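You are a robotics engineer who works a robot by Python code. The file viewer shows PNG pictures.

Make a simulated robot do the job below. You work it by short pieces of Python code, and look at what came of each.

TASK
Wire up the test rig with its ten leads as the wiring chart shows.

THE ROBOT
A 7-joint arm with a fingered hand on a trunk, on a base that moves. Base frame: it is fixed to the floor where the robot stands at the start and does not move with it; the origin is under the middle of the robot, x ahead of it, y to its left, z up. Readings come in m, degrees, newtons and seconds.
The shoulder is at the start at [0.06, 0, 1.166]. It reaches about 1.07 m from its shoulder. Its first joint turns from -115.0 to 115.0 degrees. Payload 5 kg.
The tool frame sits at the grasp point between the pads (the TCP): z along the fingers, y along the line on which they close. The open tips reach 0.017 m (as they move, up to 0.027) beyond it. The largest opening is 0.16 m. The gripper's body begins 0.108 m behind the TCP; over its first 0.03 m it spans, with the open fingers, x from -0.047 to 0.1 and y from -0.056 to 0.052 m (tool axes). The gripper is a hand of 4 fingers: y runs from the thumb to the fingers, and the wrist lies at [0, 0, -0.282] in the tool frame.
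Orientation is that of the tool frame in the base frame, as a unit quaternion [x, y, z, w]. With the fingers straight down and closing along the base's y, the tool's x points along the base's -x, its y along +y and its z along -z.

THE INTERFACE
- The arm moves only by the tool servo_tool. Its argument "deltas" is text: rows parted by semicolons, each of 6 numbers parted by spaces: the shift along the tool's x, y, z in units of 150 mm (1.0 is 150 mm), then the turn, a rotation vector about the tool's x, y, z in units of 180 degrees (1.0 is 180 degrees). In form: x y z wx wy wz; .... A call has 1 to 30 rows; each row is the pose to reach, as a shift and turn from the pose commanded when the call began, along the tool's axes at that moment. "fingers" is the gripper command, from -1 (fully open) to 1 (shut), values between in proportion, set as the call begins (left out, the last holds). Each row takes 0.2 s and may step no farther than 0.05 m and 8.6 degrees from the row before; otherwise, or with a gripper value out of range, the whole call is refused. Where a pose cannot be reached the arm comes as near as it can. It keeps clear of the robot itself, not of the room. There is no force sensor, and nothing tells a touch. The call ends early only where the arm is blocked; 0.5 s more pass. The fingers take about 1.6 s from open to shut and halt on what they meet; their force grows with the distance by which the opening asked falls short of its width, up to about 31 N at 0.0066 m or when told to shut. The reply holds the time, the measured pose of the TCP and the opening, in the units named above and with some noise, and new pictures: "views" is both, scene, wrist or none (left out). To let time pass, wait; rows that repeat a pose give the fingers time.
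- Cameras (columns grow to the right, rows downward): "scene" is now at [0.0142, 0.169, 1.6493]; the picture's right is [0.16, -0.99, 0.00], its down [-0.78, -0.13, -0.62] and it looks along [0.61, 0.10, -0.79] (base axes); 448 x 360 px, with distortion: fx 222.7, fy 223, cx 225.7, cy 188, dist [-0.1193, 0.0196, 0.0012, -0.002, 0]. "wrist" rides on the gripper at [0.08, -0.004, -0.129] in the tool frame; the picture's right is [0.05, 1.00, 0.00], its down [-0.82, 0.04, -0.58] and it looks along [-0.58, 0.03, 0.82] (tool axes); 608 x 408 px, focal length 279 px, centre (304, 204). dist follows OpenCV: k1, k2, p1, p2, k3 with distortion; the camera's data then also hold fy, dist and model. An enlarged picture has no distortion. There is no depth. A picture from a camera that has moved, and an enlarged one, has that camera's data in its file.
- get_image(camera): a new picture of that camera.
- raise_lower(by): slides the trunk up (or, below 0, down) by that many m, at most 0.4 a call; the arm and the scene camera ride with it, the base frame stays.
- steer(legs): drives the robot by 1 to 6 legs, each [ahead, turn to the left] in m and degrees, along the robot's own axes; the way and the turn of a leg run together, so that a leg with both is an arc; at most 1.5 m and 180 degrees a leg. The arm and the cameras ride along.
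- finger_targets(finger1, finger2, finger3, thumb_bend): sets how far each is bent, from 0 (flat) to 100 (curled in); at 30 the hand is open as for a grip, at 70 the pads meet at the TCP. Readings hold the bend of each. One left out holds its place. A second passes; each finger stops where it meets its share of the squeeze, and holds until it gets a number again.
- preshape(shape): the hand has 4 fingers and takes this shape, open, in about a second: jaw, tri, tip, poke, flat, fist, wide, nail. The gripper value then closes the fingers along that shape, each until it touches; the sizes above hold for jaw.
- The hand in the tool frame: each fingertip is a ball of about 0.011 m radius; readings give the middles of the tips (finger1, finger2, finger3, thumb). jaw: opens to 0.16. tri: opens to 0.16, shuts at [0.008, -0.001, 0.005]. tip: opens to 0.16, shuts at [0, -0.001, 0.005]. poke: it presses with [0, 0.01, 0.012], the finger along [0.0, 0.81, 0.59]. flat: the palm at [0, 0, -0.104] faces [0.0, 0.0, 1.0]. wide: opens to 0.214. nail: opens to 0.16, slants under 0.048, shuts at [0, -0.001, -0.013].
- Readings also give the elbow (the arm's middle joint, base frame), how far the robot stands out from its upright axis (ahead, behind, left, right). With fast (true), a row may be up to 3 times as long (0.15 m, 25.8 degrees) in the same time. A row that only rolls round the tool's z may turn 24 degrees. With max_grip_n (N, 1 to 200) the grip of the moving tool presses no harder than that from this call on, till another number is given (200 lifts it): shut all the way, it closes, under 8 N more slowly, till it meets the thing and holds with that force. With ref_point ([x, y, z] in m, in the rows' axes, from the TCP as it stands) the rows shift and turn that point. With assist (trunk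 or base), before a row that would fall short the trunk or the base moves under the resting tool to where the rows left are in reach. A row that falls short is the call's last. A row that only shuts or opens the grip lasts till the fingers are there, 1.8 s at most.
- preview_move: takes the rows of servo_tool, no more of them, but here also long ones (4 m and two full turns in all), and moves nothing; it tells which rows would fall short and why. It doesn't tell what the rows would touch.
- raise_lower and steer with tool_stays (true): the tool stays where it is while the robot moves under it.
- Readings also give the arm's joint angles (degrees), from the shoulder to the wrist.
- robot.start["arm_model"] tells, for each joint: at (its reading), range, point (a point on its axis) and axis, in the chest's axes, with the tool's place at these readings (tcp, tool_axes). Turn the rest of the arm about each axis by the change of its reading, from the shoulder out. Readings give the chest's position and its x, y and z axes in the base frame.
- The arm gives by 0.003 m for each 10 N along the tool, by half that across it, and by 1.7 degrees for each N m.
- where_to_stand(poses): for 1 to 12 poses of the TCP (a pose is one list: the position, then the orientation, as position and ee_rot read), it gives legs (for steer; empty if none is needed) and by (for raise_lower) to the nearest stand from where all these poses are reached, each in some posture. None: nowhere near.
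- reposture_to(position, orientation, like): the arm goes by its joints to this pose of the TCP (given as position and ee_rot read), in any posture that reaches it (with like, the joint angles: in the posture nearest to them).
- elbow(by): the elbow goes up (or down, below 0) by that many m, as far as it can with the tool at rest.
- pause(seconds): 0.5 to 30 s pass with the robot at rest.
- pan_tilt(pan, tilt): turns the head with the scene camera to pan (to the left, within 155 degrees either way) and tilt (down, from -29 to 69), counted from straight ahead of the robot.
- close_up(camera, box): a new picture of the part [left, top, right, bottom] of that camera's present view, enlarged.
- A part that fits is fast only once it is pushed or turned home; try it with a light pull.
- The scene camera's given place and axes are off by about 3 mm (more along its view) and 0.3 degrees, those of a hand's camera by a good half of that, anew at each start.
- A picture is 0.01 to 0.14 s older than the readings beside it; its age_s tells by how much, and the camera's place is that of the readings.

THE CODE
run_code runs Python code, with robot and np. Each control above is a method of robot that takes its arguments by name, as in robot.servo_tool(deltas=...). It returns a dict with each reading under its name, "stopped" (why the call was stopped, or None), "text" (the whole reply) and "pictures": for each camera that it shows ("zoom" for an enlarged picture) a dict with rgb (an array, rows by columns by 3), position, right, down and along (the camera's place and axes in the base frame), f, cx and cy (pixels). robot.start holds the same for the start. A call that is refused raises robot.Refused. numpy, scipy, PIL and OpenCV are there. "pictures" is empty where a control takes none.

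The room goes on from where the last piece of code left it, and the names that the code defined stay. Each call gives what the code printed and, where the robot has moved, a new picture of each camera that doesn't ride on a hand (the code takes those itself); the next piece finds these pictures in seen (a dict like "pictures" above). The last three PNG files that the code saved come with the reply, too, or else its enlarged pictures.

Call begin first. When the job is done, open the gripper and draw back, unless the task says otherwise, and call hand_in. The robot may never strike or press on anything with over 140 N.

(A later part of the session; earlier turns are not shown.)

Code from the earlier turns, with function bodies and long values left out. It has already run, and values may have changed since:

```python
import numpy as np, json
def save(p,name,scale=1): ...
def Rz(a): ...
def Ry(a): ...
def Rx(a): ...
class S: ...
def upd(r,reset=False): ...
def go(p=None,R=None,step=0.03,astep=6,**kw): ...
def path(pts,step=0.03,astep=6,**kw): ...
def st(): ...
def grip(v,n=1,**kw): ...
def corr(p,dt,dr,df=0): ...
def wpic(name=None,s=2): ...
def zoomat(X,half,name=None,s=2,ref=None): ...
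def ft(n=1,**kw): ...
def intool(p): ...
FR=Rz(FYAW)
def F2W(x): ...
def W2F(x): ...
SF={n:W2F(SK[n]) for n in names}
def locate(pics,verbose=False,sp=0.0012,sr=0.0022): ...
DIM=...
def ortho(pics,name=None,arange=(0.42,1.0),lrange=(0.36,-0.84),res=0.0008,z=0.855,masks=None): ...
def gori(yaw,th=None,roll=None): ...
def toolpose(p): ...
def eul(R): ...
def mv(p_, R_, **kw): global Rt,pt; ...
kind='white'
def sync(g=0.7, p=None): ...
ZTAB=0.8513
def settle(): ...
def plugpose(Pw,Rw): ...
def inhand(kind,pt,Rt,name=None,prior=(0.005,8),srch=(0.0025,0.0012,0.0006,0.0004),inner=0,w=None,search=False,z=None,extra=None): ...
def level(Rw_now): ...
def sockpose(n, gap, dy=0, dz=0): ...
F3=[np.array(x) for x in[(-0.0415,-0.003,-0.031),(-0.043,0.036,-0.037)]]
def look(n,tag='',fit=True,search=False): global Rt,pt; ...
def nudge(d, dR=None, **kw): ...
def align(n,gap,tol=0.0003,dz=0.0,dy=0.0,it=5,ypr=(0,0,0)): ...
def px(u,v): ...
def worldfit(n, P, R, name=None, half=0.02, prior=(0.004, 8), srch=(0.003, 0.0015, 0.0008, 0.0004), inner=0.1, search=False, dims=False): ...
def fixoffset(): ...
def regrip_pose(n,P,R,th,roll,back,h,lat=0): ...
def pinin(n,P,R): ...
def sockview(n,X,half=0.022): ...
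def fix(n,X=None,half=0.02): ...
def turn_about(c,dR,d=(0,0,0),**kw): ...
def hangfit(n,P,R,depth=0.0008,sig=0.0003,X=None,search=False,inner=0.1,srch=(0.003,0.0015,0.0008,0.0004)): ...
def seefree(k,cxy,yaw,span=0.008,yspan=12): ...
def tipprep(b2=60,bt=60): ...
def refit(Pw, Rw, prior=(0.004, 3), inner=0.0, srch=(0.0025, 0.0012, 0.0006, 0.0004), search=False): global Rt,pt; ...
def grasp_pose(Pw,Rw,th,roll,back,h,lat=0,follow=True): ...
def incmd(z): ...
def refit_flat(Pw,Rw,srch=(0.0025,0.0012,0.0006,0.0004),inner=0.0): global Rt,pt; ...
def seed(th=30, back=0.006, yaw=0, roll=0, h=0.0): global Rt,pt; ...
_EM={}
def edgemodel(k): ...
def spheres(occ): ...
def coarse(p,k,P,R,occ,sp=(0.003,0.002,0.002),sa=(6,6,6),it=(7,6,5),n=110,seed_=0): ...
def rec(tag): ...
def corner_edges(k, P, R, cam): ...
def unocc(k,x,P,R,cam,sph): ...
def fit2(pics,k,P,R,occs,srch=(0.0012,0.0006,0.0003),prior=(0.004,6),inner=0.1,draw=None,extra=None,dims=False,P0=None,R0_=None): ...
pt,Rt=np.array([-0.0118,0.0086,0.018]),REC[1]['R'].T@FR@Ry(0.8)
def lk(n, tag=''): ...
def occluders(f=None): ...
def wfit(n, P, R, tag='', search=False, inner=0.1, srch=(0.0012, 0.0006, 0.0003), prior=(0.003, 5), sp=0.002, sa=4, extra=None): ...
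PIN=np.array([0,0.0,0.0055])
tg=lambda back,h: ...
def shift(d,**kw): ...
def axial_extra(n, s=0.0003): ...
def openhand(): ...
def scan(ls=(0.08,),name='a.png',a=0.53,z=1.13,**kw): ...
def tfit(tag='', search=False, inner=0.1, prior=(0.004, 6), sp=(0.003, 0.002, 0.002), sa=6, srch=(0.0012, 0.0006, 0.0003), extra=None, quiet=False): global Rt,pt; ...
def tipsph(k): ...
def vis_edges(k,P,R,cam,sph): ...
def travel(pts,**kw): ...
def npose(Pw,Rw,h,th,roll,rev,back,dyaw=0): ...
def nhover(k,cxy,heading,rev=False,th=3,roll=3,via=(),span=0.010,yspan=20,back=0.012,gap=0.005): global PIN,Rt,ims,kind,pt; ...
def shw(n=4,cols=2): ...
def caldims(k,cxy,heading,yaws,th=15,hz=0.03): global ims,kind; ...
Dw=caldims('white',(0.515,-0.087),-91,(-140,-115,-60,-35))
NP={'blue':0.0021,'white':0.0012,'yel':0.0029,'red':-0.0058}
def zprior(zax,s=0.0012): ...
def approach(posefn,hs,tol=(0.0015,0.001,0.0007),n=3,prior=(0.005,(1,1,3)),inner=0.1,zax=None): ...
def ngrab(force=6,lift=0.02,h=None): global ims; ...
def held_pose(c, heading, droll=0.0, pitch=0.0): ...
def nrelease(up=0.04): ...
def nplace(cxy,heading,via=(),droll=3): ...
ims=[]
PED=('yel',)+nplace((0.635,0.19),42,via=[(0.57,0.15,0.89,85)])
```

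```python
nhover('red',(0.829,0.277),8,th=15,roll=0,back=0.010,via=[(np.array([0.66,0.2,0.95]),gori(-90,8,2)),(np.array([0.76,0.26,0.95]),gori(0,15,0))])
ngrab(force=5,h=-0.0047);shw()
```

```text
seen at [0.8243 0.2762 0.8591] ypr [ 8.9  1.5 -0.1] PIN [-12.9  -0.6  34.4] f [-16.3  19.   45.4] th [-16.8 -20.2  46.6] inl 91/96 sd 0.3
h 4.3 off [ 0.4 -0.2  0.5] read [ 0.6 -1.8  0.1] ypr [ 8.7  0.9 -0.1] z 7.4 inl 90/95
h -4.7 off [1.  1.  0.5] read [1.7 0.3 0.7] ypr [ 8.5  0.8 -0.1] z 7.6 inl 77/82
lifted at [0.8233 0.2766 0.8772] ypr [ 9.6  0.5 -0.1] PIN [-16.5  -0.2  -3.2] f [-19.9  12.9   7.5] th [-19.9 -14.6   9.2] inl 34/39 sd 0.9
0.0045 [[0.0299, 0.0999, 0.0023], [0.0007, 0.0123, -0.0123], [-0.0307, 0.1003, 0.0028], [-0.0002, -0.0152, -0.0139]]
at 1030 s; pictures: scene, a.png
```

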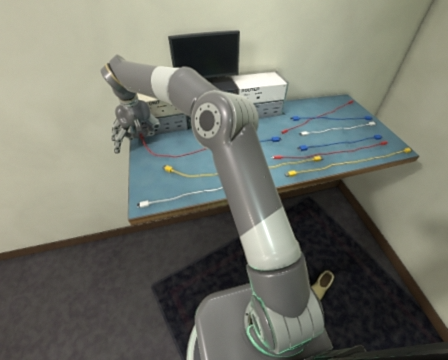

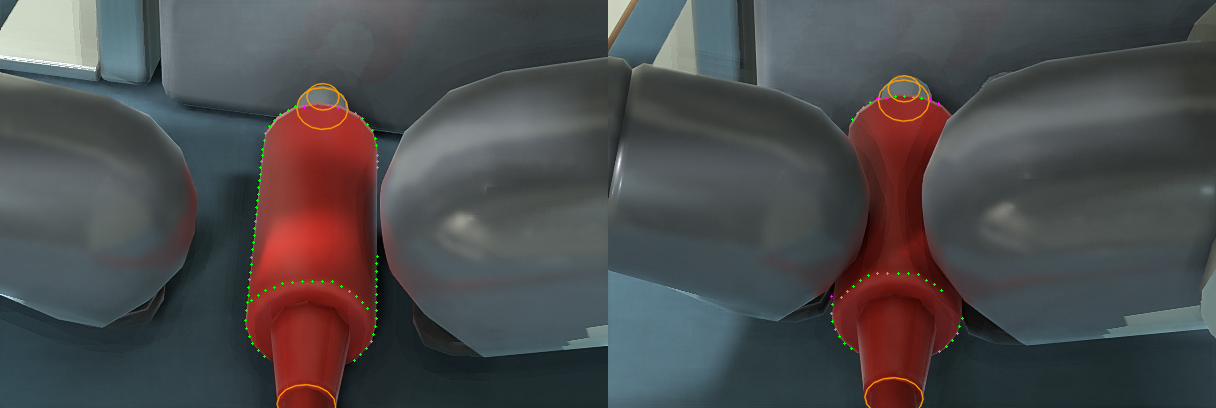

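```python
def pedfit(search=True):
    # refit the rest plug; returns its pose in the commanded frame
    global PED
    k,Pw,Rw=PED;w=wpic();t,R=toolpose(w);p0,R0q=S.mR.T@(Pw-S.mp),S.mR.T@Rz(eul(Rw)[0])
    z=intool(zoomat(t+R@(p0-R0q@[DIM[k]['L']/2,0,0]),0.02,ref=w,s=1));dr=[]
    occ=occluders()+[(pt,pt-Rt@[DIM[kind]['L'],0,0],DIM[kind]['W']*0.62)]
    p1,R1=coarse(z,k,p0,R0q,occ,sp=(0.003,0.003,0.001),sa=(1,1,4)) if search else (p0,R0q)
    ex=lambda Pn,Rn:[2*((S.mp+S.mR@(Pn-Rn@[DIM[k]['L']/2,0,0]))[2]-ZTAB-DIM[k]['H']/2)/0.001]
    p1,R1,info=fit2([z],k,p1,R1,[occ],prior=(0.005,(1,1,6)),draw=dr,extra=ex,P0=p0,R0_=R0q);ims.append(dr[0] if dr else z['rgb'])
    Pw,Rw=S.p+S.R@p1,S.R@R1;PED=(k,S.mp+S.mR@p1,S.mR@R1);print('rest',k,(Pw-Rw@[DIM[k]['L']/2,0,0]).round(4),eul(Rw).round(1),'inl %d/%d'%(info['inl'],info['n']))
    return Pw,Rw
def onped(anti=False,via=(),ahead=0.0,side=0.028,droll=0,dyaw=0,lat=0.0):
    k,Pw,Rw=PED;hd=eul(Rw)[0]+(180 if anti else 0)+dyaw
    def cen(Pw,Rw): return Pw-Rw@[DIM[k]['L']/2,0,0]+Rz(hd)@[ahead,lat,0]+[0,0,DIM[k]['H']/2+DIM[kind]['H']/2]
    c=cen(Pw,Rw)
    travel([held_pose(v[:3],v[3]) for v in via]+[held_pose(c+Rz(hd)@[0,side,0.025],hd,droll)],step=0.02,astep=5);settle();sync(0.8)
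    tfit('carried',search=True);Pw,Rw=pedfit();hd=eul(Rw)[0]+(180 if anti else 0)+dyaw;c=cen(Pw,Rw)
    path([held_pose(c+[0,0,0.015],hd,droll),held_pose(c+[0,0,0.004],hd,droll)],step=0.008);settle()
    go(*held_pose(c+[0,0,0.0003],hd,droll),step=0.003);settle();ims.append(zoomat(c,0.025,s=1)['rgb'])
    S.ztop=ZTAB+DIM[k]['H']+DIM[kind]['H']/2
def offped():
    nrelease();tfit('on rest',search=True,extra=zprior(S.ztop,0.0015),sa=(3,3,8),sp=(0.003,0.003,0.001))
ims=[]
onped(via=[(0.78,0.26,0.90,10),(0.70,0.23,0.91,30)],ahead=-0.002)
offped();shw();save(S.w,'w.png')
```

```text
carried at [0.6179 0.21   0.8932] ypr [46.7 -1.8 -0. ] PIN [-18.   -0.1  -2. ] f [-21.3  13.    8.8] th [-21.  -14.5  10.5] inl 39/40 sd 0.8
rest yel [0.6334 0.189  0.8571] [48.9 -0.  -0. ] inl 98/102
on rest at [0.6277 0.1851 0.8683] ypr [49.7  7.2 -0. ] PIN [-18.2  -1.9  39. ] f [-21.4  22.4  49.6] th [-23.6 -26.3  50.8] inl 46/55 sd 0.9
at 1041 s; pictures: scene, a.png, w.png
```

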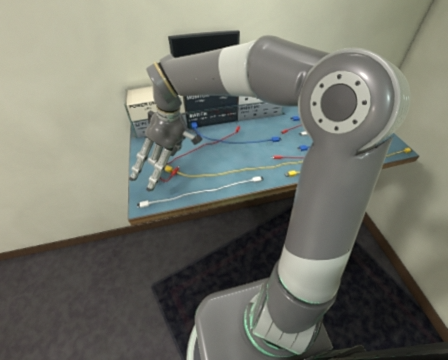

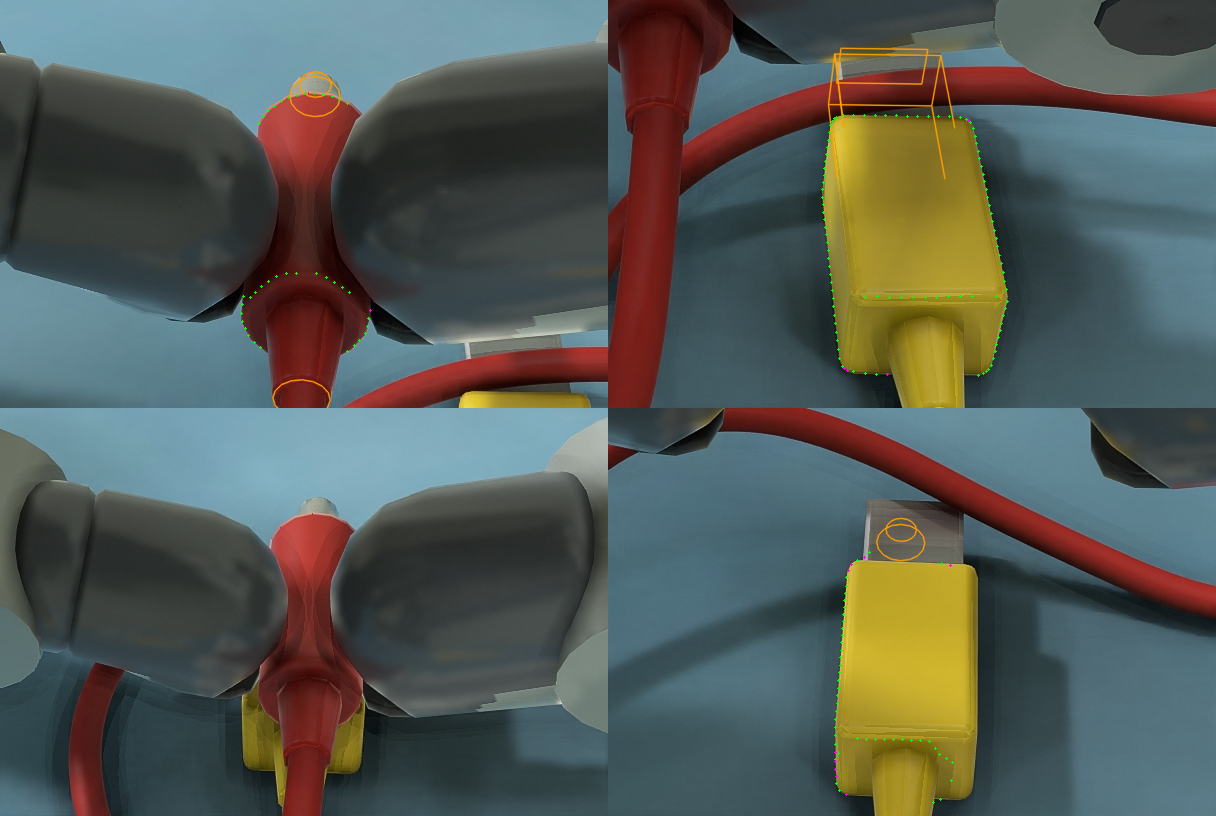

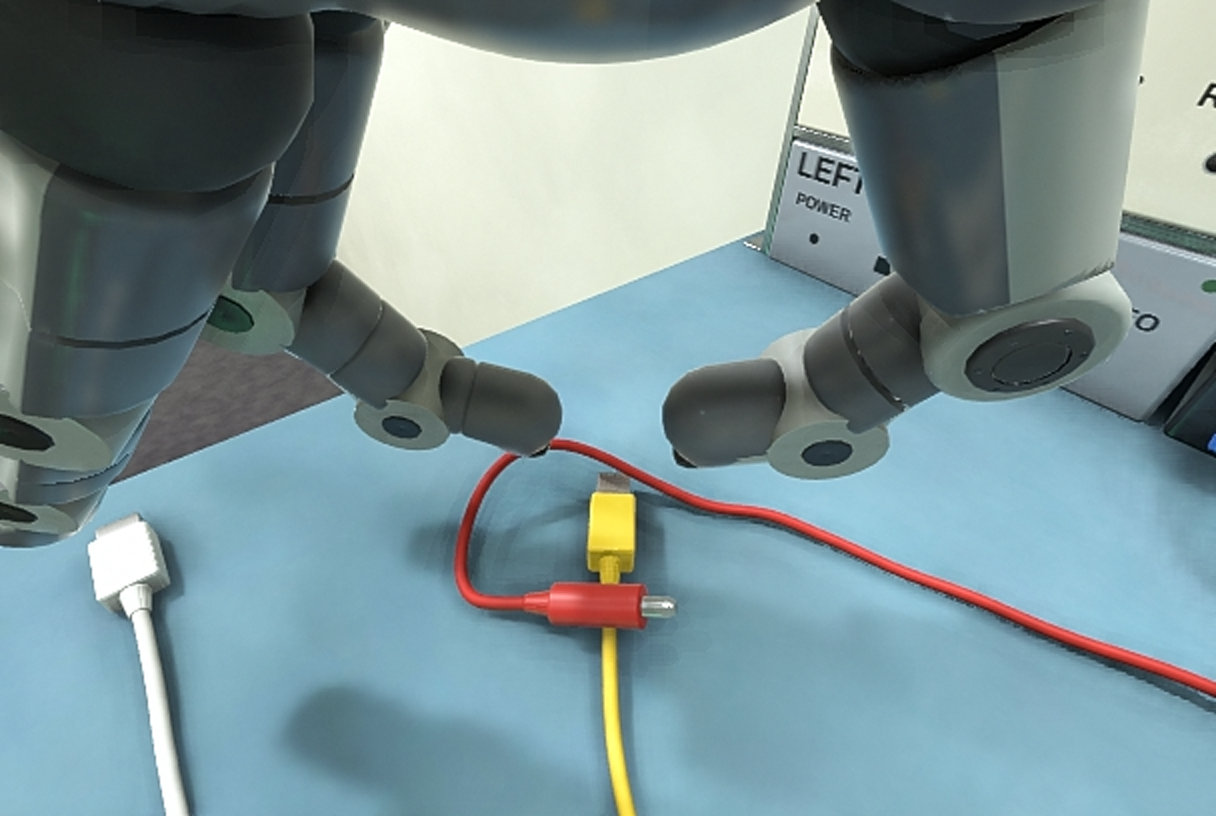

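```python
def ngrab(force=8,lift=0.02,h=None,ask=None):
    global ims
    h=NP[kind] if h is None else h
    approach(lambda P,R,h_:npose(P,R,h_,**S.np),(h+0.009,h),zax=ZTAB+DIM[kind]['H']/2);ims=ims[-1:]
    ask={'blue':0.008,'white':0.004,'yel':0.003,'red':0.0015}[kind] if ask is None else ask
    grip(1-ask/0.08,2,max_grip_n=force);settle();print('shut',S.last['gripper_width'],S.last['fingertips'])
    go(S.p+[0,0,lift],step=0.005);settle();tfit('lifted',search=True);print(S.last['gripper_width'],S.last['fingertips'])
nhover('yel',(0.6334,0.189),48,th=30,roll=4.5,back=0.009,span=0.005,yspan=8)
ngrab(force=10,lift=0.004);shw();save(S.w,'w.png')
```

```text
seen at [0.6336 0.188  0.8581] ypr [49.1  0.1  0.1] PIN [-14.8  -0.3  34.2] f [-20.3  20.7  45.4] th [-22.  -23.   43.2] inl 82/88 sd 0.3
h 11.9 off [0.4 0.  0.9] read [-0.8 -0.7  0.3] ypr [48.9 -0.2 -0.5] z 6.2 inl 72/76
h 2.9 off [-0.   0.2 -0.2] read [ 0.4 -0.  -0.5] ypr [48.7 -0.3 -0.5] z 5.6 inl 64/68
shut 0.0073 [[0.0304, 0.1115, -0.0047], [-0.0006, 0.0128, -0.0127], [-0.0296, 0.1045, 0.0005], [0.0005, -0.017, -0.0149]]
lifted at [0.633  0.1892 0.8598] ypr [52.6 -8.8  4.6] PIN [-14.9  -0.6   5. ] f [-17.6  13.4  15.9] th [-21.6 -16.2  17.9] inl 31/33 sd 1.6
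0.0067 [[0.0306, 0.1063, -0.0013], [-0.0006, 0.0128, -0.0127], [-0.0298, 0.0956, 0.0046], [0.0005, -0.017, -0.0149]]
at 1048 s; pictures: scene, a.png, w.png
```

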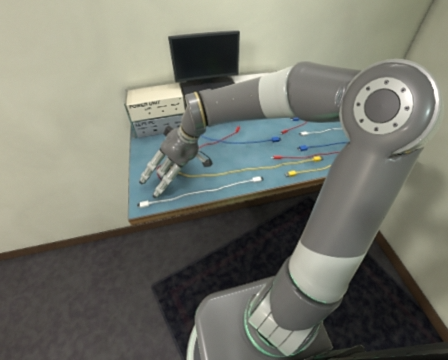

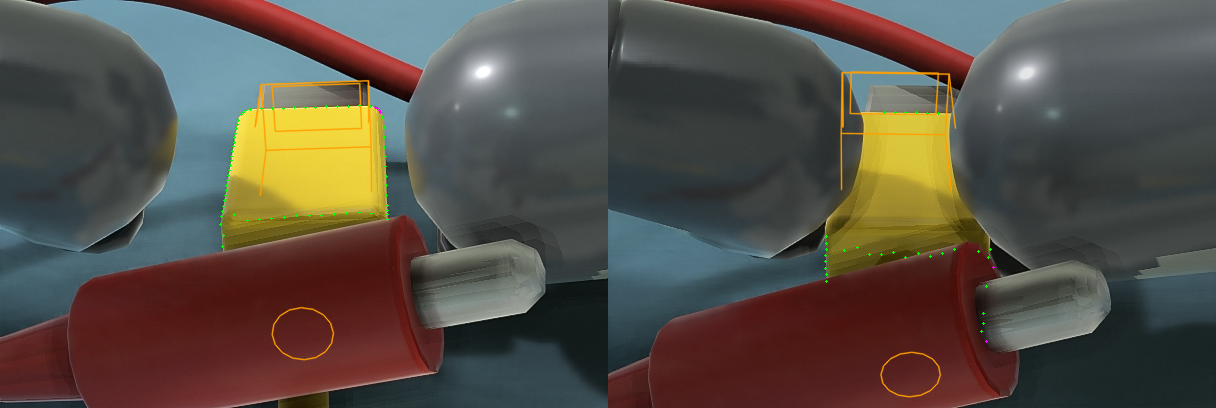

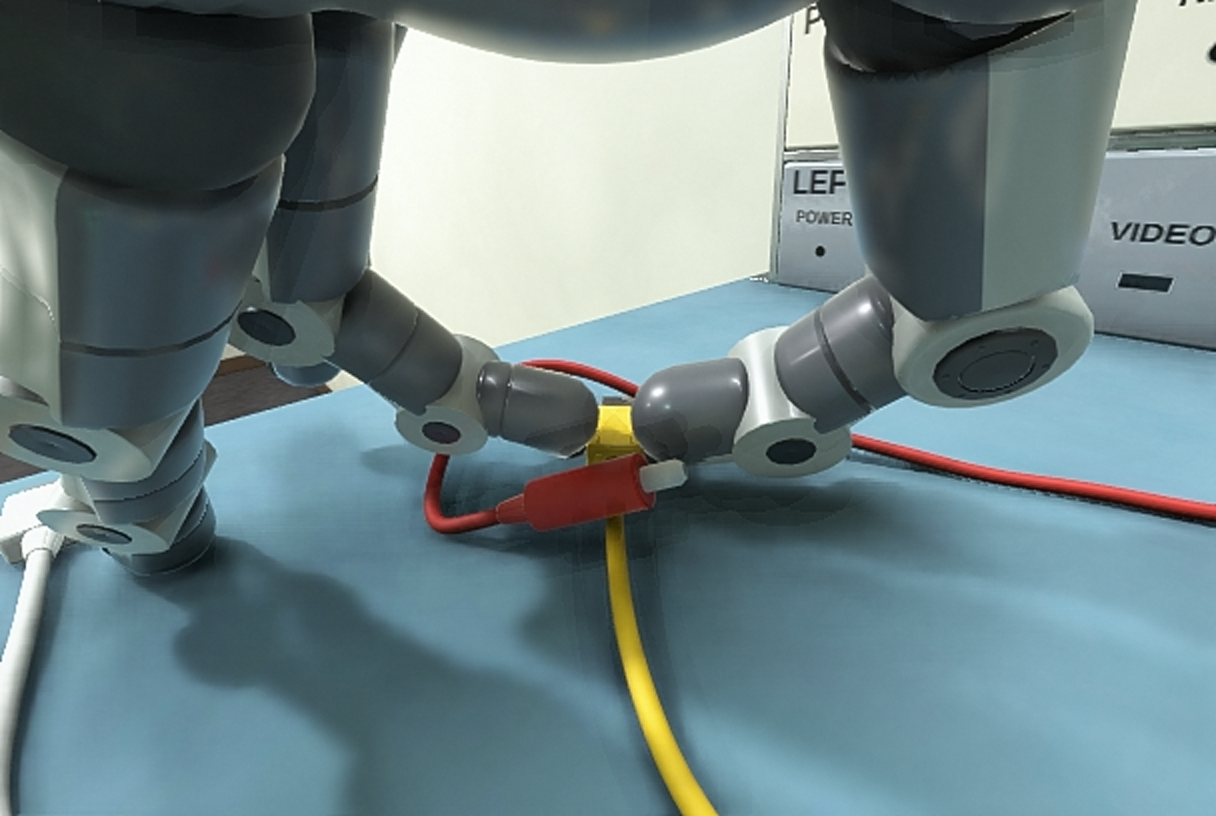

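```python
ims=[]
ft(1,finger1=0,finger3=0);settle();print(S.last['bend'],S.last['fingertips']);ims.append(zoomat(S.p,0.02,s=1)['rgb'])
ft(1,finger1=0,finger3=0);settle();print(S.last['bend'],S.last['fingertips'])
# slide the yellow plug out to the right, low over the bench
hd=48
go(S.p+Rz(hd)@[-0.004,-0.035,0.002],step=0.008);go(S.p+Rz(hd)@[-0.03,-0.05,0.0],step=0.01);settle()
print(S.last['bend'],S.last['fingertips']);tfit('moved',search=True)
shw();save(S.w,'w.png')
```

```text
[5.0, 73.0, 12.0, 59.0] [[0.0304, 0.1215, -0.0116], [-0.0006, 0.0128, -0.0127], [-0.0302, 0.112, -0.0054], [0.0005, -0.017, -0.0149]]
[0.0, 73.0, 3.0, 59.0] [[0.0301, 0.1257, -0.0147], [-0.0006, 0.0128, -0.0127], [-0.031, 0.1233, -0.0133], [0.0005, -0.017, -0.0149]]
[0.0, 73.0, 3.0, 59.0] [[0.0301, 0.1257, -0.0147], [-0.0006, 0.0128, -0.0127], [-0.031, 0.1233, -0.0133], [0.0005, -0.017, -0.0149]]
moved at [0.6741 0.106  0.8628] ypr [47.3 -1.9  1.9] PIN [-15.   -0.    3.5] f [-20.3  12.9  14.7] th [-21.5 -16.9  14.7] inl 52/53 sd 0.6
at 1055 s; pictures: scene, a.png, w.png
```

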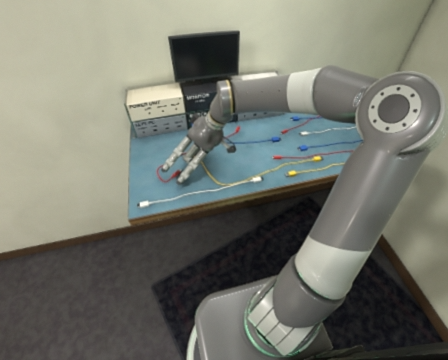

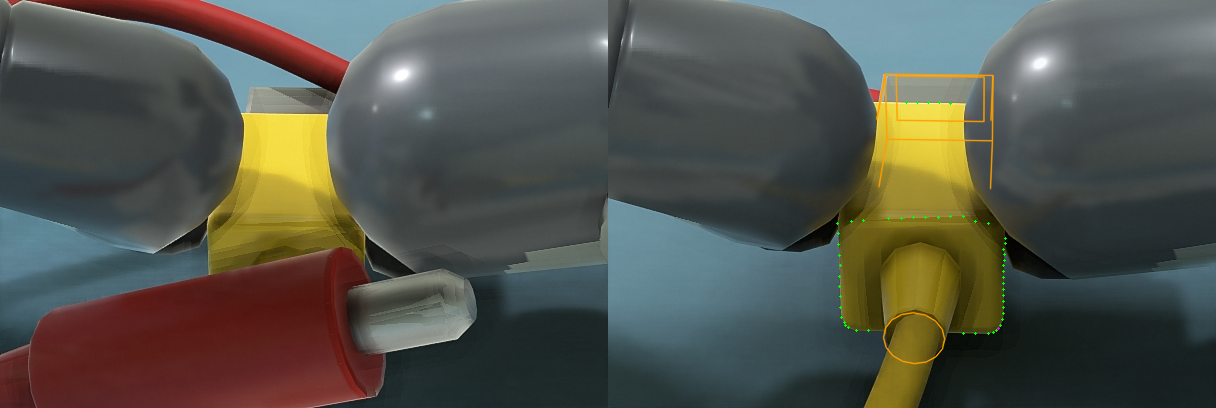

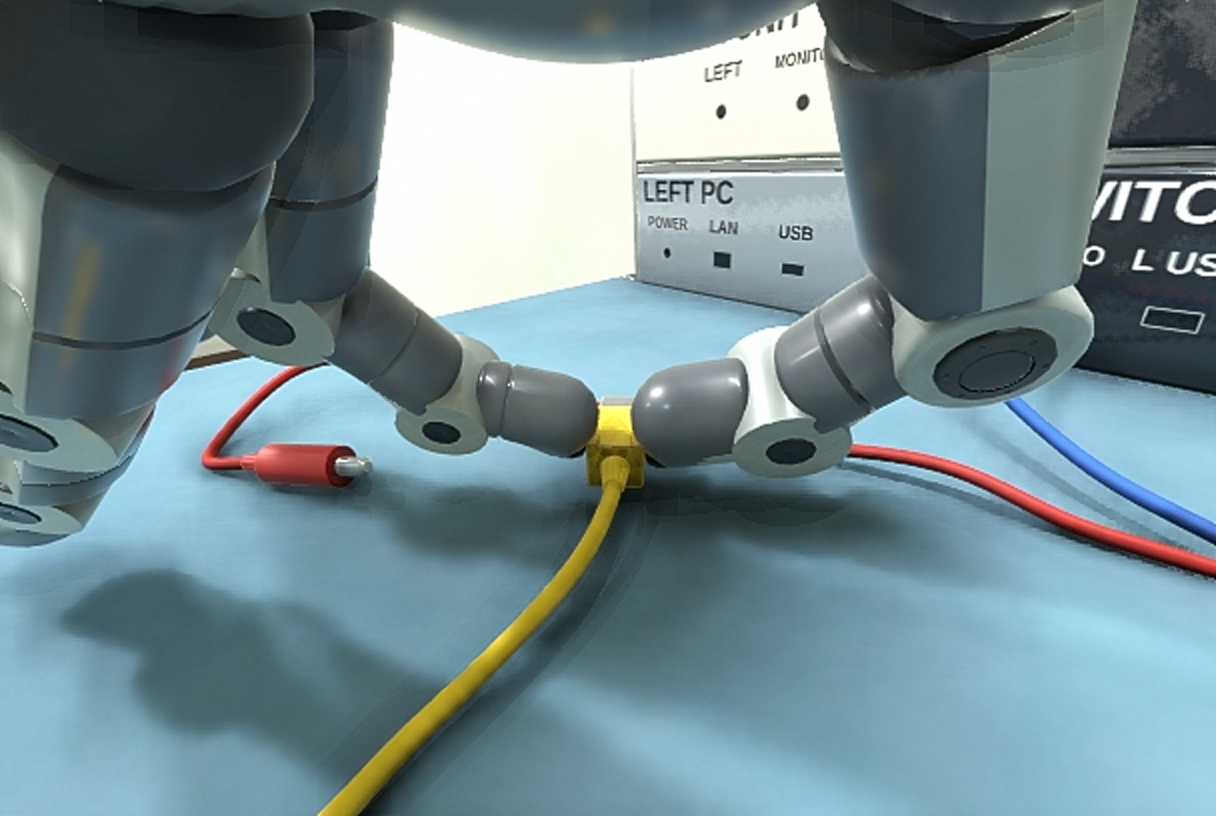

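```python
ims=[]
go(S.p+[0,0,0.012],step=0.005)
for b in (40,65,80,100,100):
    ft(1,finger3=b);print(b,S.last['bend'],S.last['fingertips'][1:])
    if b>=65: ims.append(zoomat(S.p+S.R@[-0.01,0,0],0.035,s=1)['rgb'])
settle();tfit('curled',search=True)
shw(5,3)
```

```text
40 [0.0, 73.0, 16.0, 59.0] [[-0.0006, 0.0128, -0.0127], [-0.0297, 0.1066, -0.0014], [0.0005, -0.017, -0.0149]]
65 [0.0, 73.0, 29.0, 59.0] [[-0.0006, 0.0128, -0.0127], [-0.0297, 0.0901, 0.0079], [0.0005, -0.017, -0.0149]]
80 [0.0, 73.0, 38.0, 59.0] [[-0.0006, 0.0128, -0.0127], [-0.03, 0.0689, 0.0162], [0.0005, -0.017, -0.0149]]
100 [0.0, 73.0, 48.0, 59.0] [[-0.0006, 0.0128, -0.0127], [-0.03, 0.0471, 0.0206], [0.0005, -0.017, -0.0149]]
100 [0.0, 75.0, 58.0, 89.0] [[0.0008, 0.0102, -0.014], [-0.0304, 0.0254, 0.0191], [0.0, -0.0167, -0.012]]
curled at [0.6758 0.1062 0.8742] ypr [55.3  7.2 11.1] PIN [-16.7   2.2   3. ] f [-24.1  14.   12.9] th [-26.2 -10.9  14.2] inl 26/35 sd 1.1
at 1063 s; pictures: scene, a.png
```

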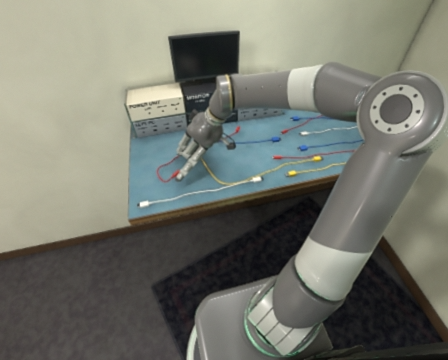

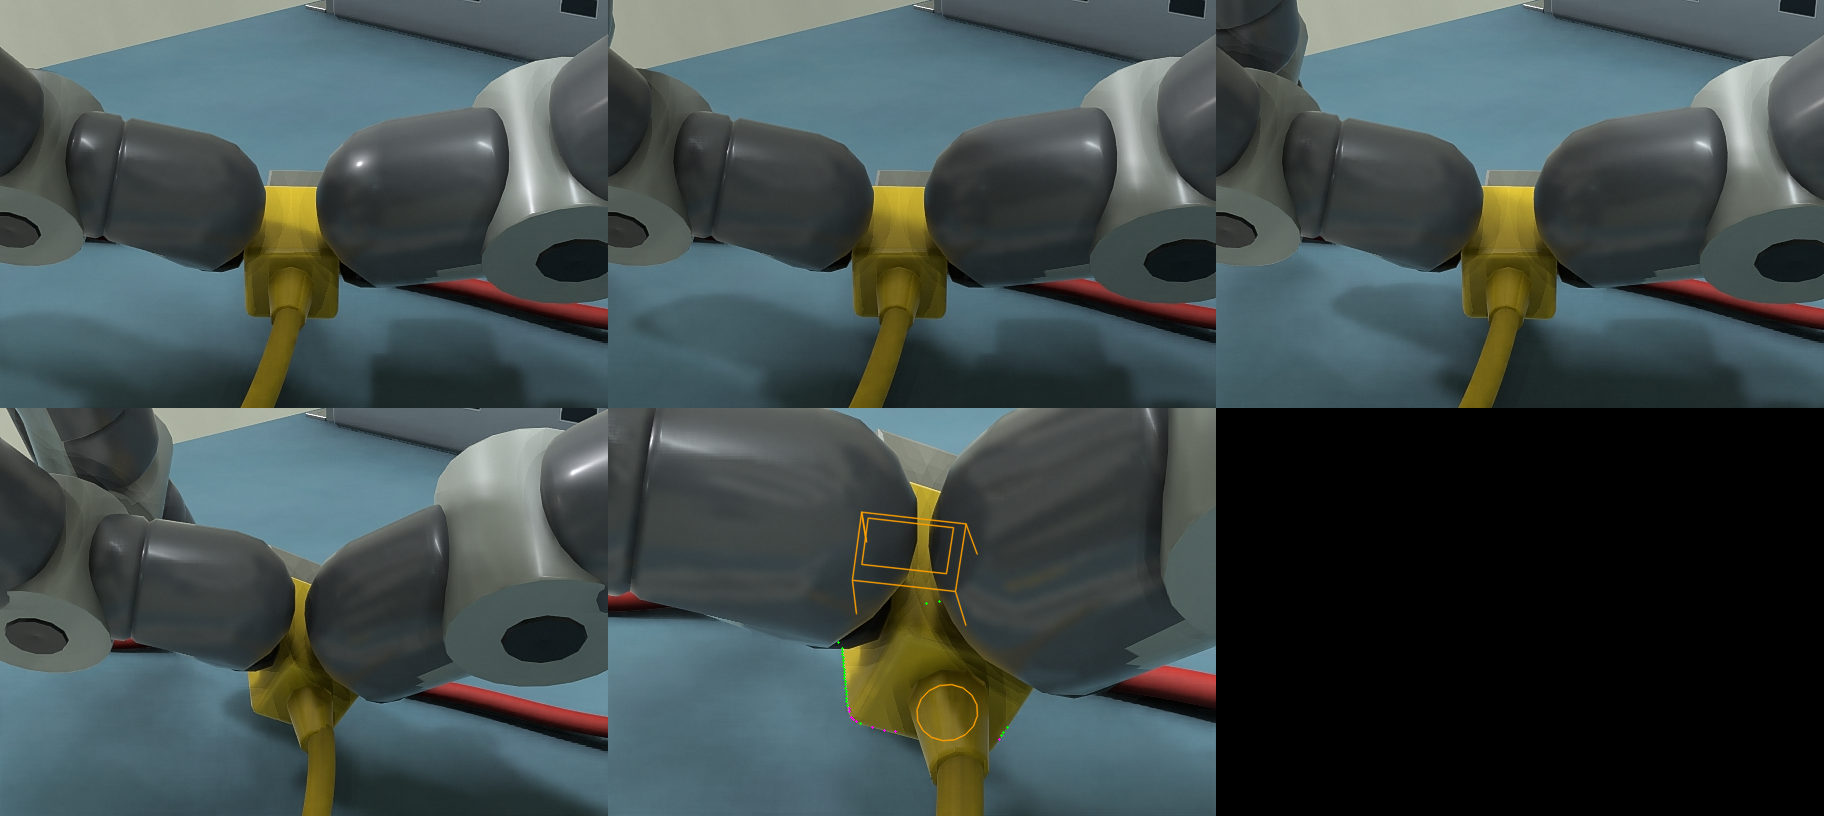

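```python
def idleout():
    for k in range(7):
        ft(1,finger1=0,finger3=0)
        if S.last['bend'][0]<=1 and S.last['bend'][2]<=1: break
go(S.p+Rz(48)@[-0.02,0,0.0],step=0.01)
idleout();print(S.last['bend'])
go(S.p+[0,0,-0.012],step=0.004);nrelease();print(S.last['fingertips'])
def topview(a,l,z=1.03,yaw=0,name='a.png',th=5,**kw):
    if S.last['gripper_width']<0.1 or S.last['shape']!='nail': upd(robot.preshape(shape='nail'))
    travel([(np.array([a,l,z]),gori(yaw,th,0))]);settle();sync(0.8);w=wpic();dt,dr_,n=locate([w]);S.ov=corr(w,dt,dr_)
    return ortho([S.ov],name,z=ZTAB+0.005,**kw)
topview(0.60,0.12,1.06,arange=(0.45,0.88),lrange=(0.36,-0.3),res=0.0007);
```

```text
[0.0, 73.0, 6.0, 59.0]
[[0.0301, 0.1218, -0.0129], [-0.0004, 0.0231, -0.0117], [-0.0298, 0.1252, -0.015], [-0.0001, -0.0245, -0.014]]
at 1080 s; pictures: scene, a.png
```

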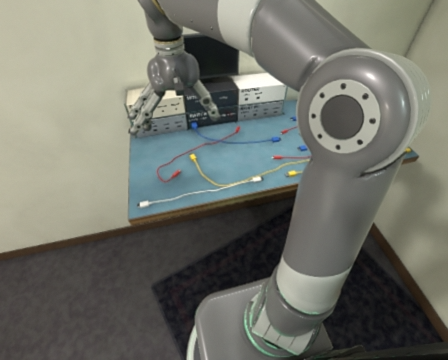

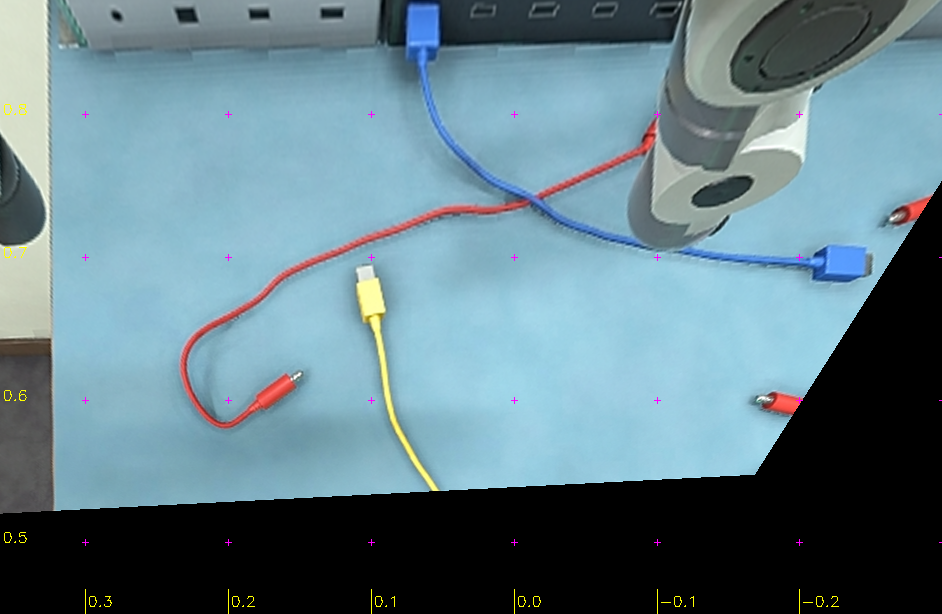

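```python
DIM['red'].update(T=0.0098,W=0.01195,H=0.01195,L=0.0272);_EM.clear()
def idleout():
    for k in range(5):
        ft(1,finger1=0,finger3=0)
        if S.last['bend'][0]<=3 and S.last['bend'][2]<=3: break
def ngrab(force=8,lift=0.02,h=None):
    global ims
    h=NP[kind] if h is None else h
    approach(lambda P,R,h_:npose(P,R,h_,**S.np),(h+0.009,h),zax=ZTAB+DIM[kind]['H']/2);ims=ims[-1:]
    grip(1.0,2,max_grip_n=force);print('shut',S.last['gripper_width'],S.last['fingertips'])
    go(S.p+[0,0,lift],step=0.005);idleout();settle();tfit('lifted',search=True);print(S.last['bend'],S.last['fingertips'])
nhover('red',(0.607,0.166),-48,th=15,roll=1.5,back=0.009)
ngrab(force=5,h=-0.0047);shw()
```

```text
seen at [0.6068 0.1678 0.8574] ypr [-55.1  -3.1  -0.1] PIN [-13.1  -3.1  33.9] f [-17.1  15.6  45. ] th [-12.5 -23.3  45.6] inl 87/96 sd 0.3
h 4.3 off [-2.7  0.4  1.3] read [-0.1  0.8  1.2] ypr [-55.7  -4.4  -0. ] z 6.1 inl 88/91
h -4.7 off [ 0.4 -0.2 -0.1] read [-0.   1.5  0.5] ypr [-55.8  -4.8  -0. ] z 5.5 inl 90/94
shut 0.0045 [[0.0299, 0.1181, -0.0097], [-0.0004, 0.0127, -0.013], [-0.0301, 0.1088, -0.0031], [-0.0009, -0.0158, -0.0143]]
lifted at [0.6083 0.1648 0.8734] ypr [-55.5  -2.9  -0. ] PIN [-18.9   0.1  -1.9] f [-21.   13.3  10.2] th [-20.9 -15.3  10.9] inl 46/48 sd 0.7
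[0.0, 74.0, 2.0, 86.0] [[0.0302, 0.1265, -0.0166], [-0.0004, 0.0127, -0.013], [-0.0307, 0.1236, -0.0139], [-0.0009, -0.0158, -0.0143]]
at 1093 s; pictures: scene, a.png
```

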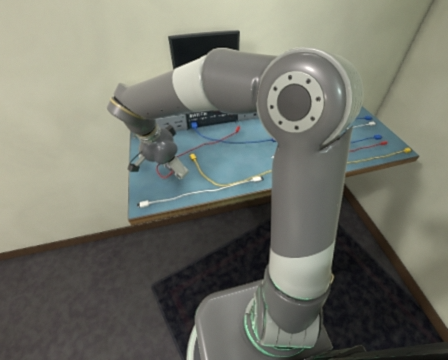

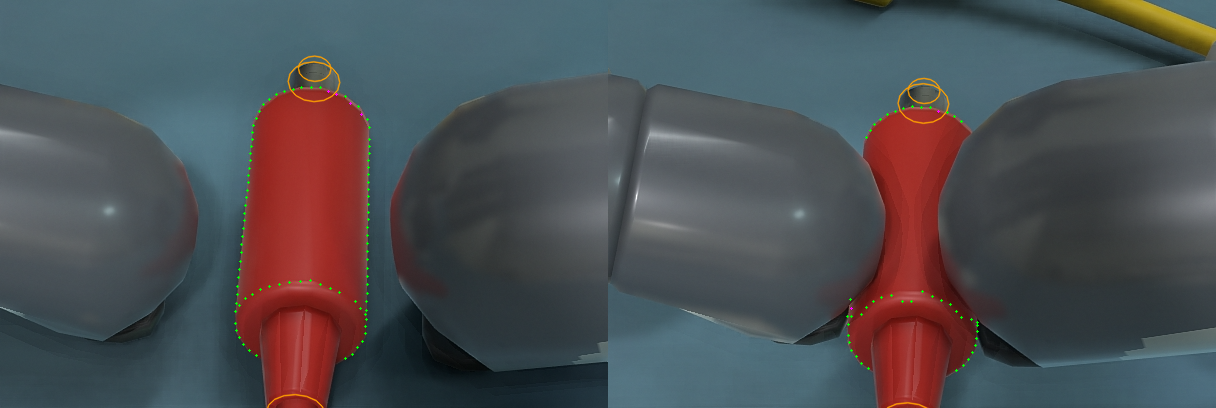

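```python
def handgap(t=None,R=None):
    # least distance of finger 3 and the palm from the rig's face
    t=S.t if t is None else t;R=S.Rt if R is None else R;f=np.array(S.last['fingertips'])
    if S.last['bend'][2]>90: pts=[(x,0) for x in F3]
    else: pts=[(f[2],0.0115),(f[2]+[0,-0.012,-0.022],0.0135),(np.array([-0.044,0.075,-0.06]),0.003)]
    pts+=[(np.array([-0.047,y,-0.108]),0) for y in(-0.056,0.052)]+[(f[3],0.0135)]
    return -max(W2F(t+R@x)[0]+r for x,r in pts)
def want_R(yaw,hroll=3):
    # hand orientation that holds the plug square to the socket, yawed by yaw
    if kind!='red': return FR@Rz(yaw)@Rt.T
    x=Rt[:,0];y=np.array([0,1.,0]);y-=x*(x@y);y/=np.linalg.norm(y)
    return FR@Rz(yaw)@Rx(hroll)@np.stack([x,y,np.cross(x,y)],1).T
def tip_pose(n,d,yaw,hroll=3):
    R=want_R(yaw,hroll);return (F2W(SF[n]+np.array(d,float))-R@(pt+Rt@[DIM[kind]['T'],0,0]),R)
def hold_extra(s=0.00025):
    # the plug can slide along its axis and turn, but the pinch stays at the same height on it
    h0=S.h0
    return lambda Pn,Rn:[2*((Rn.T@(PIN-Pn))[2]-h0)/s]
def look2(n,tag='',search=False,extra=None,inner=0.1,prior=(0.004,4)):
    global pt,Rt
    N=fix(n,S.p+S.R@(pt-Rt@[DIM[kind]['L']/2-0.002,0,0]));zt=intool(S.z);dr=[];p0,R0q=pt,Rt
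    if search: pt,Rt=coarse(zt,kind,pt,Rt,occluders(),sp=0.0015,sa=4)
    pt,Rt,info=fit2([zt],kind,pt,Rt,[occluders()],inner=inner,prior=prior,draw=dr,extra=extra,P0=p0,R0_=R0q);S.info=info
    S.dr=dr[0] if dr else S.z['rgb'];ims.append(S.dr)
    S.P=W2F(S.t+S.Rt@pt)-SF[n];S.Rq=FR.T@S.Rt@Rt
    tip=S.P+S.Rq@[DIM[kind]['T'],0,0];ang=eul(S.Rq);S.lag=FR.T@(S.t+S.Rt@pt-S.p-S.R@pt);S.pin=Rt.T@(PIN-pt);S.gap=handgap()
    print(tag,'tip',(tip*1e3).round(2),'ypr',ang.round(1),'PIN',(S.pin*1e3).round(1),'lag',(S.lag*1e3).round(1),'gap %.1f'%(S.gap*1e3),'inl %d/%d sd %.1f N %d'%(info['inl'],info['n'],info['sd'],N))
    return tip,ang
def need_yaw(depth,hroll=3,margin=0.0005):
    for y in np.arange(0,12,0.5):
        p,R=tip_pose('SW_O',(depth,0,0),y,hroll)
        if handgap(p,R)>margin: return y
    return y
def tosock(n,via=(),yaw=None,depth=0.0045,hroll=3):
    global ims
    ims=[];S.hs=[(Rt.T@(PIN-pt))[2]];S.hroll=hroll
    S.yaw=need_yaw(depth,hroll) if yaw is None else yaw;print('yaw',S.yaw)
    tg=tip_pose(n,(-0.014,0,0.001),S.yaw,hroll)
    travel([held_pose(v[:3],v[3]) for v in via]+[(tg[0]+[-0.025,0,0.02],tg[1]),tg],step=0.02,astep=5)
    look2(n,'arrive',search=True);S.hs.append(S.pin[2]);fixoffset()
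    S.yaw=need_yaw(depth,hroll) if yaw is None else yaw
    go(*tip_pose(n,(-0.005,0,0.0008),S.yaw,hroll),step=0.004,astep=2)
    tip,ang=look2(n,'near');S.hs.append(S.pin[2]);S.h0=np.mean(S.hs[1:]);print('h',(np.array(S.hs)*1e3).round(1))
tosock('LP_P',via=[(0.63,0.17,0.93,-45),(0.72,0.24,0.93,-10)]);shw();save(S.w,'w.png')
```

```text
yaw 11.5
arrive tip [-15.19   0.28   1.69] ypr [11.4  0.9  1.3] PIN [-18.    0.   -2.6] lag [-0.4  0.5  0.4] gap 7.3 inl 43/47 sd 0.7 N 17
near tip [-5.1  -0.04  0.74] ypr [11.4  0.3  1.6] PIN [-18.    0.   -2.6] lag [-0.1 -0.   0. ] gap -1.7 inl 45/47 sd 0.7 N 14
h [-1.9 -2.6 -2.6]
at 1099 s; pictures: scene, a.png, w.png
```

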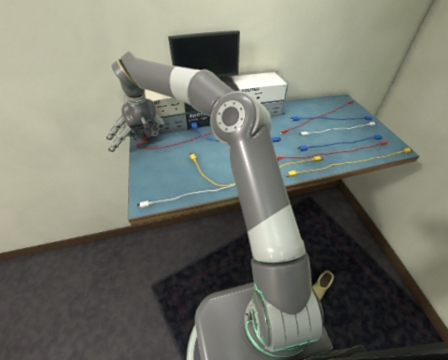

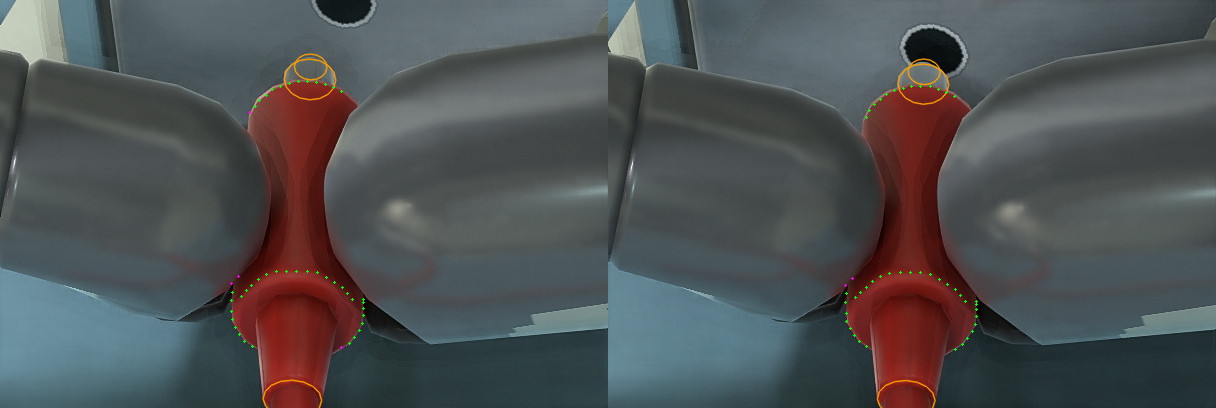

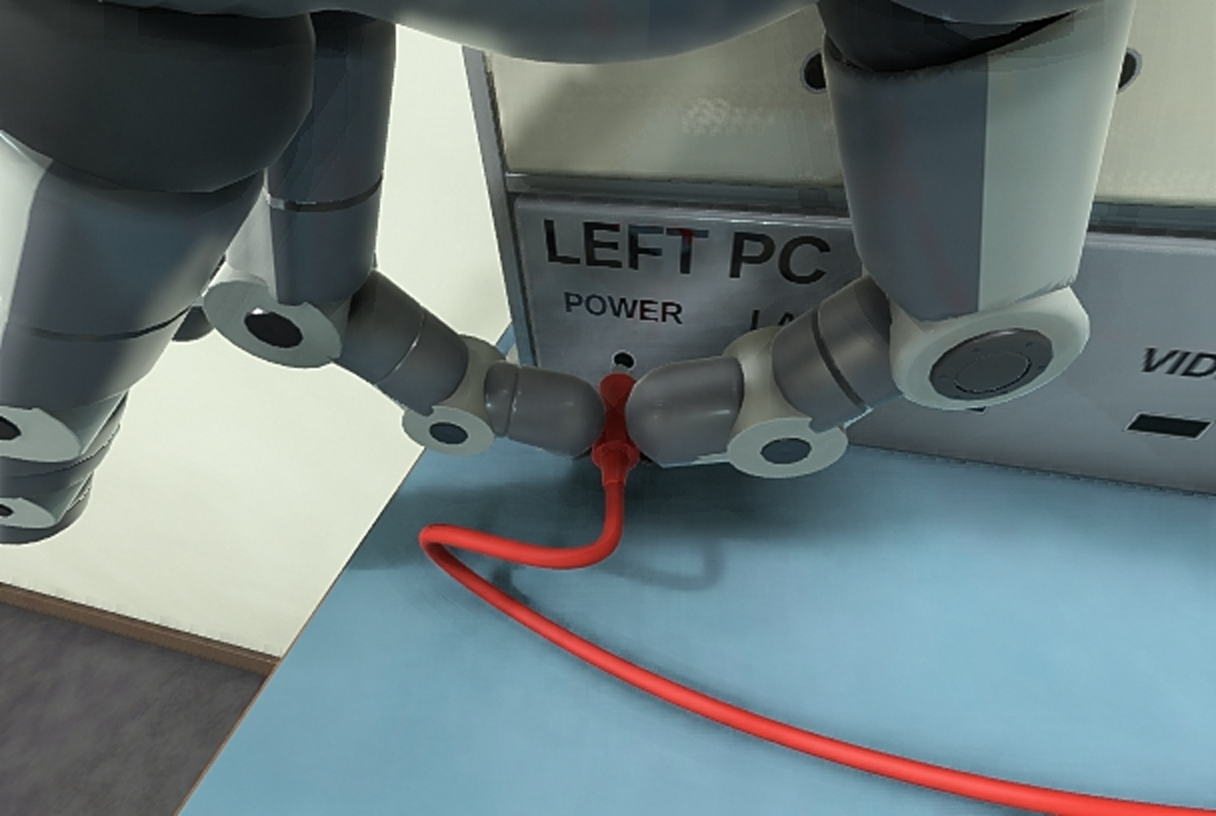

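```python
def want_R(yaw,hroll=3):
    pit=getattr(S,'pit',0.0)
    if kind!='red': return FR@Rz(yaw)@Ry(-pit)@Rt.T
    x=Rt[:,0];y=np.array([0,1.,0]);y-=x*(x@y);y/=np.linalg.norm(y)
    return FR@Rz(yaw)@Ry(-pit)@Rx(hroll)@np.stack([x,y,np.cross(x,y)],1).T
def handgap(t=None,R=None,verbose=False):
    t=S.t if t is None else t;R=S.Rt if R is None else R;f=np.array(S.last['fingertips'])
    if S.last['bend'][2]>90: pts=[(x,0) for x in F3]
    else: pts=[(f[2],0.0115),(f[2]+[0,-0.012,-0.022],0.0135),(np.array([-0.044,0.075,-0.06]),0.003)]
    pts+=[(np.array([-0.047,y,-0.108]),0) for y in(-0.03,0.045)]+[(f[3],0.0135)]
    g=[]
    for x,r in pts:
        q=W2F(t+R@x);g.append(1.0 if (q[1]-r>SF['LP_P'][1]+0.045 or q[2]-r>SF['LP_P'][2]+0.134) else -q[0]-r)
    if verbose: print((np.array(g)*1e3).round(1))
    return min(g)
def feed(n,xs,gain=0.8,dz=0.0002,stop=0.0008):
    # move the tip to these depths; stop when the plug slides in the grip
    x0=S.pin[0];tip=S.P+S.Rq@[DIM[kind]['T'],0,0]
    for x in xs:
        e=np.array([x-tip[0],-tip[1]*gain,(dz-tip[2])*gain])
        if tip[0]>0.001: e[1:]=0.5*FR.T[1:]@np.zeros(3)
        go(S.p+FR@e,step=0.002);tip,ang=look2(n,'x%.1f'%(x*1e3),extra=hold_extra())
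        if S.pin[0]-x0>stop: print('slides');return False
        if S.gap<-0.001: print('finger at the face');return False
    return True
S.pit=2.0;S.yaw=0.5;ims=[]
fixoffset();go(*tip_pose('LP_P',(-0.004,0,0.0004),S.yaw),step=0.004,astep=3)
look2('LP_P','square',extra=hold_extra());handgap(verbose=True)
feed('LP_P',(-0.0015,0.0005,0.002,0.0035,0.005));shw(6,3)
```

```text
square tip [-3.69  0.06  0.49] ypr [ 1.1 -2.9  1.2] PIN [-18.1  -0.   -2.6] lag [ 0.2 -0.2 -0.3] gap 13.5 inl 45/48 sd 0.3 N 18
[1000.  1000.  1000.    13.5   14.6   20.3]
x-1.5 tip [-1.68 -0.29  0.31] ypr [ 1.1 -2.8  1.2] PIN [-18.1  -0.   -2.6] lag [ 0.1 -0.5 -0.2] gap 11.4 inl 43/48 sd 0.3 N 18
x0.5 tip [0.78 0.89 0.05] ypr [ 1.2 -2.8  1.2] PIN [-18.1  -0.   -2.6] lag [ 0.4  0.5 -0.4] gap 8.9 inl 45/48 sd 0.3 N 16
x2.0 tip [ 1.16 -0.05 -0.14] ypr [ 1.5 -1.   1.2] PIN [-17.    0.   -2.6] lag [0.6 0.1 0.3] gap 7.7 inl 43/48 sd 0.3 N 16
slides
at 1104 s; pictures: scene, a.png
```

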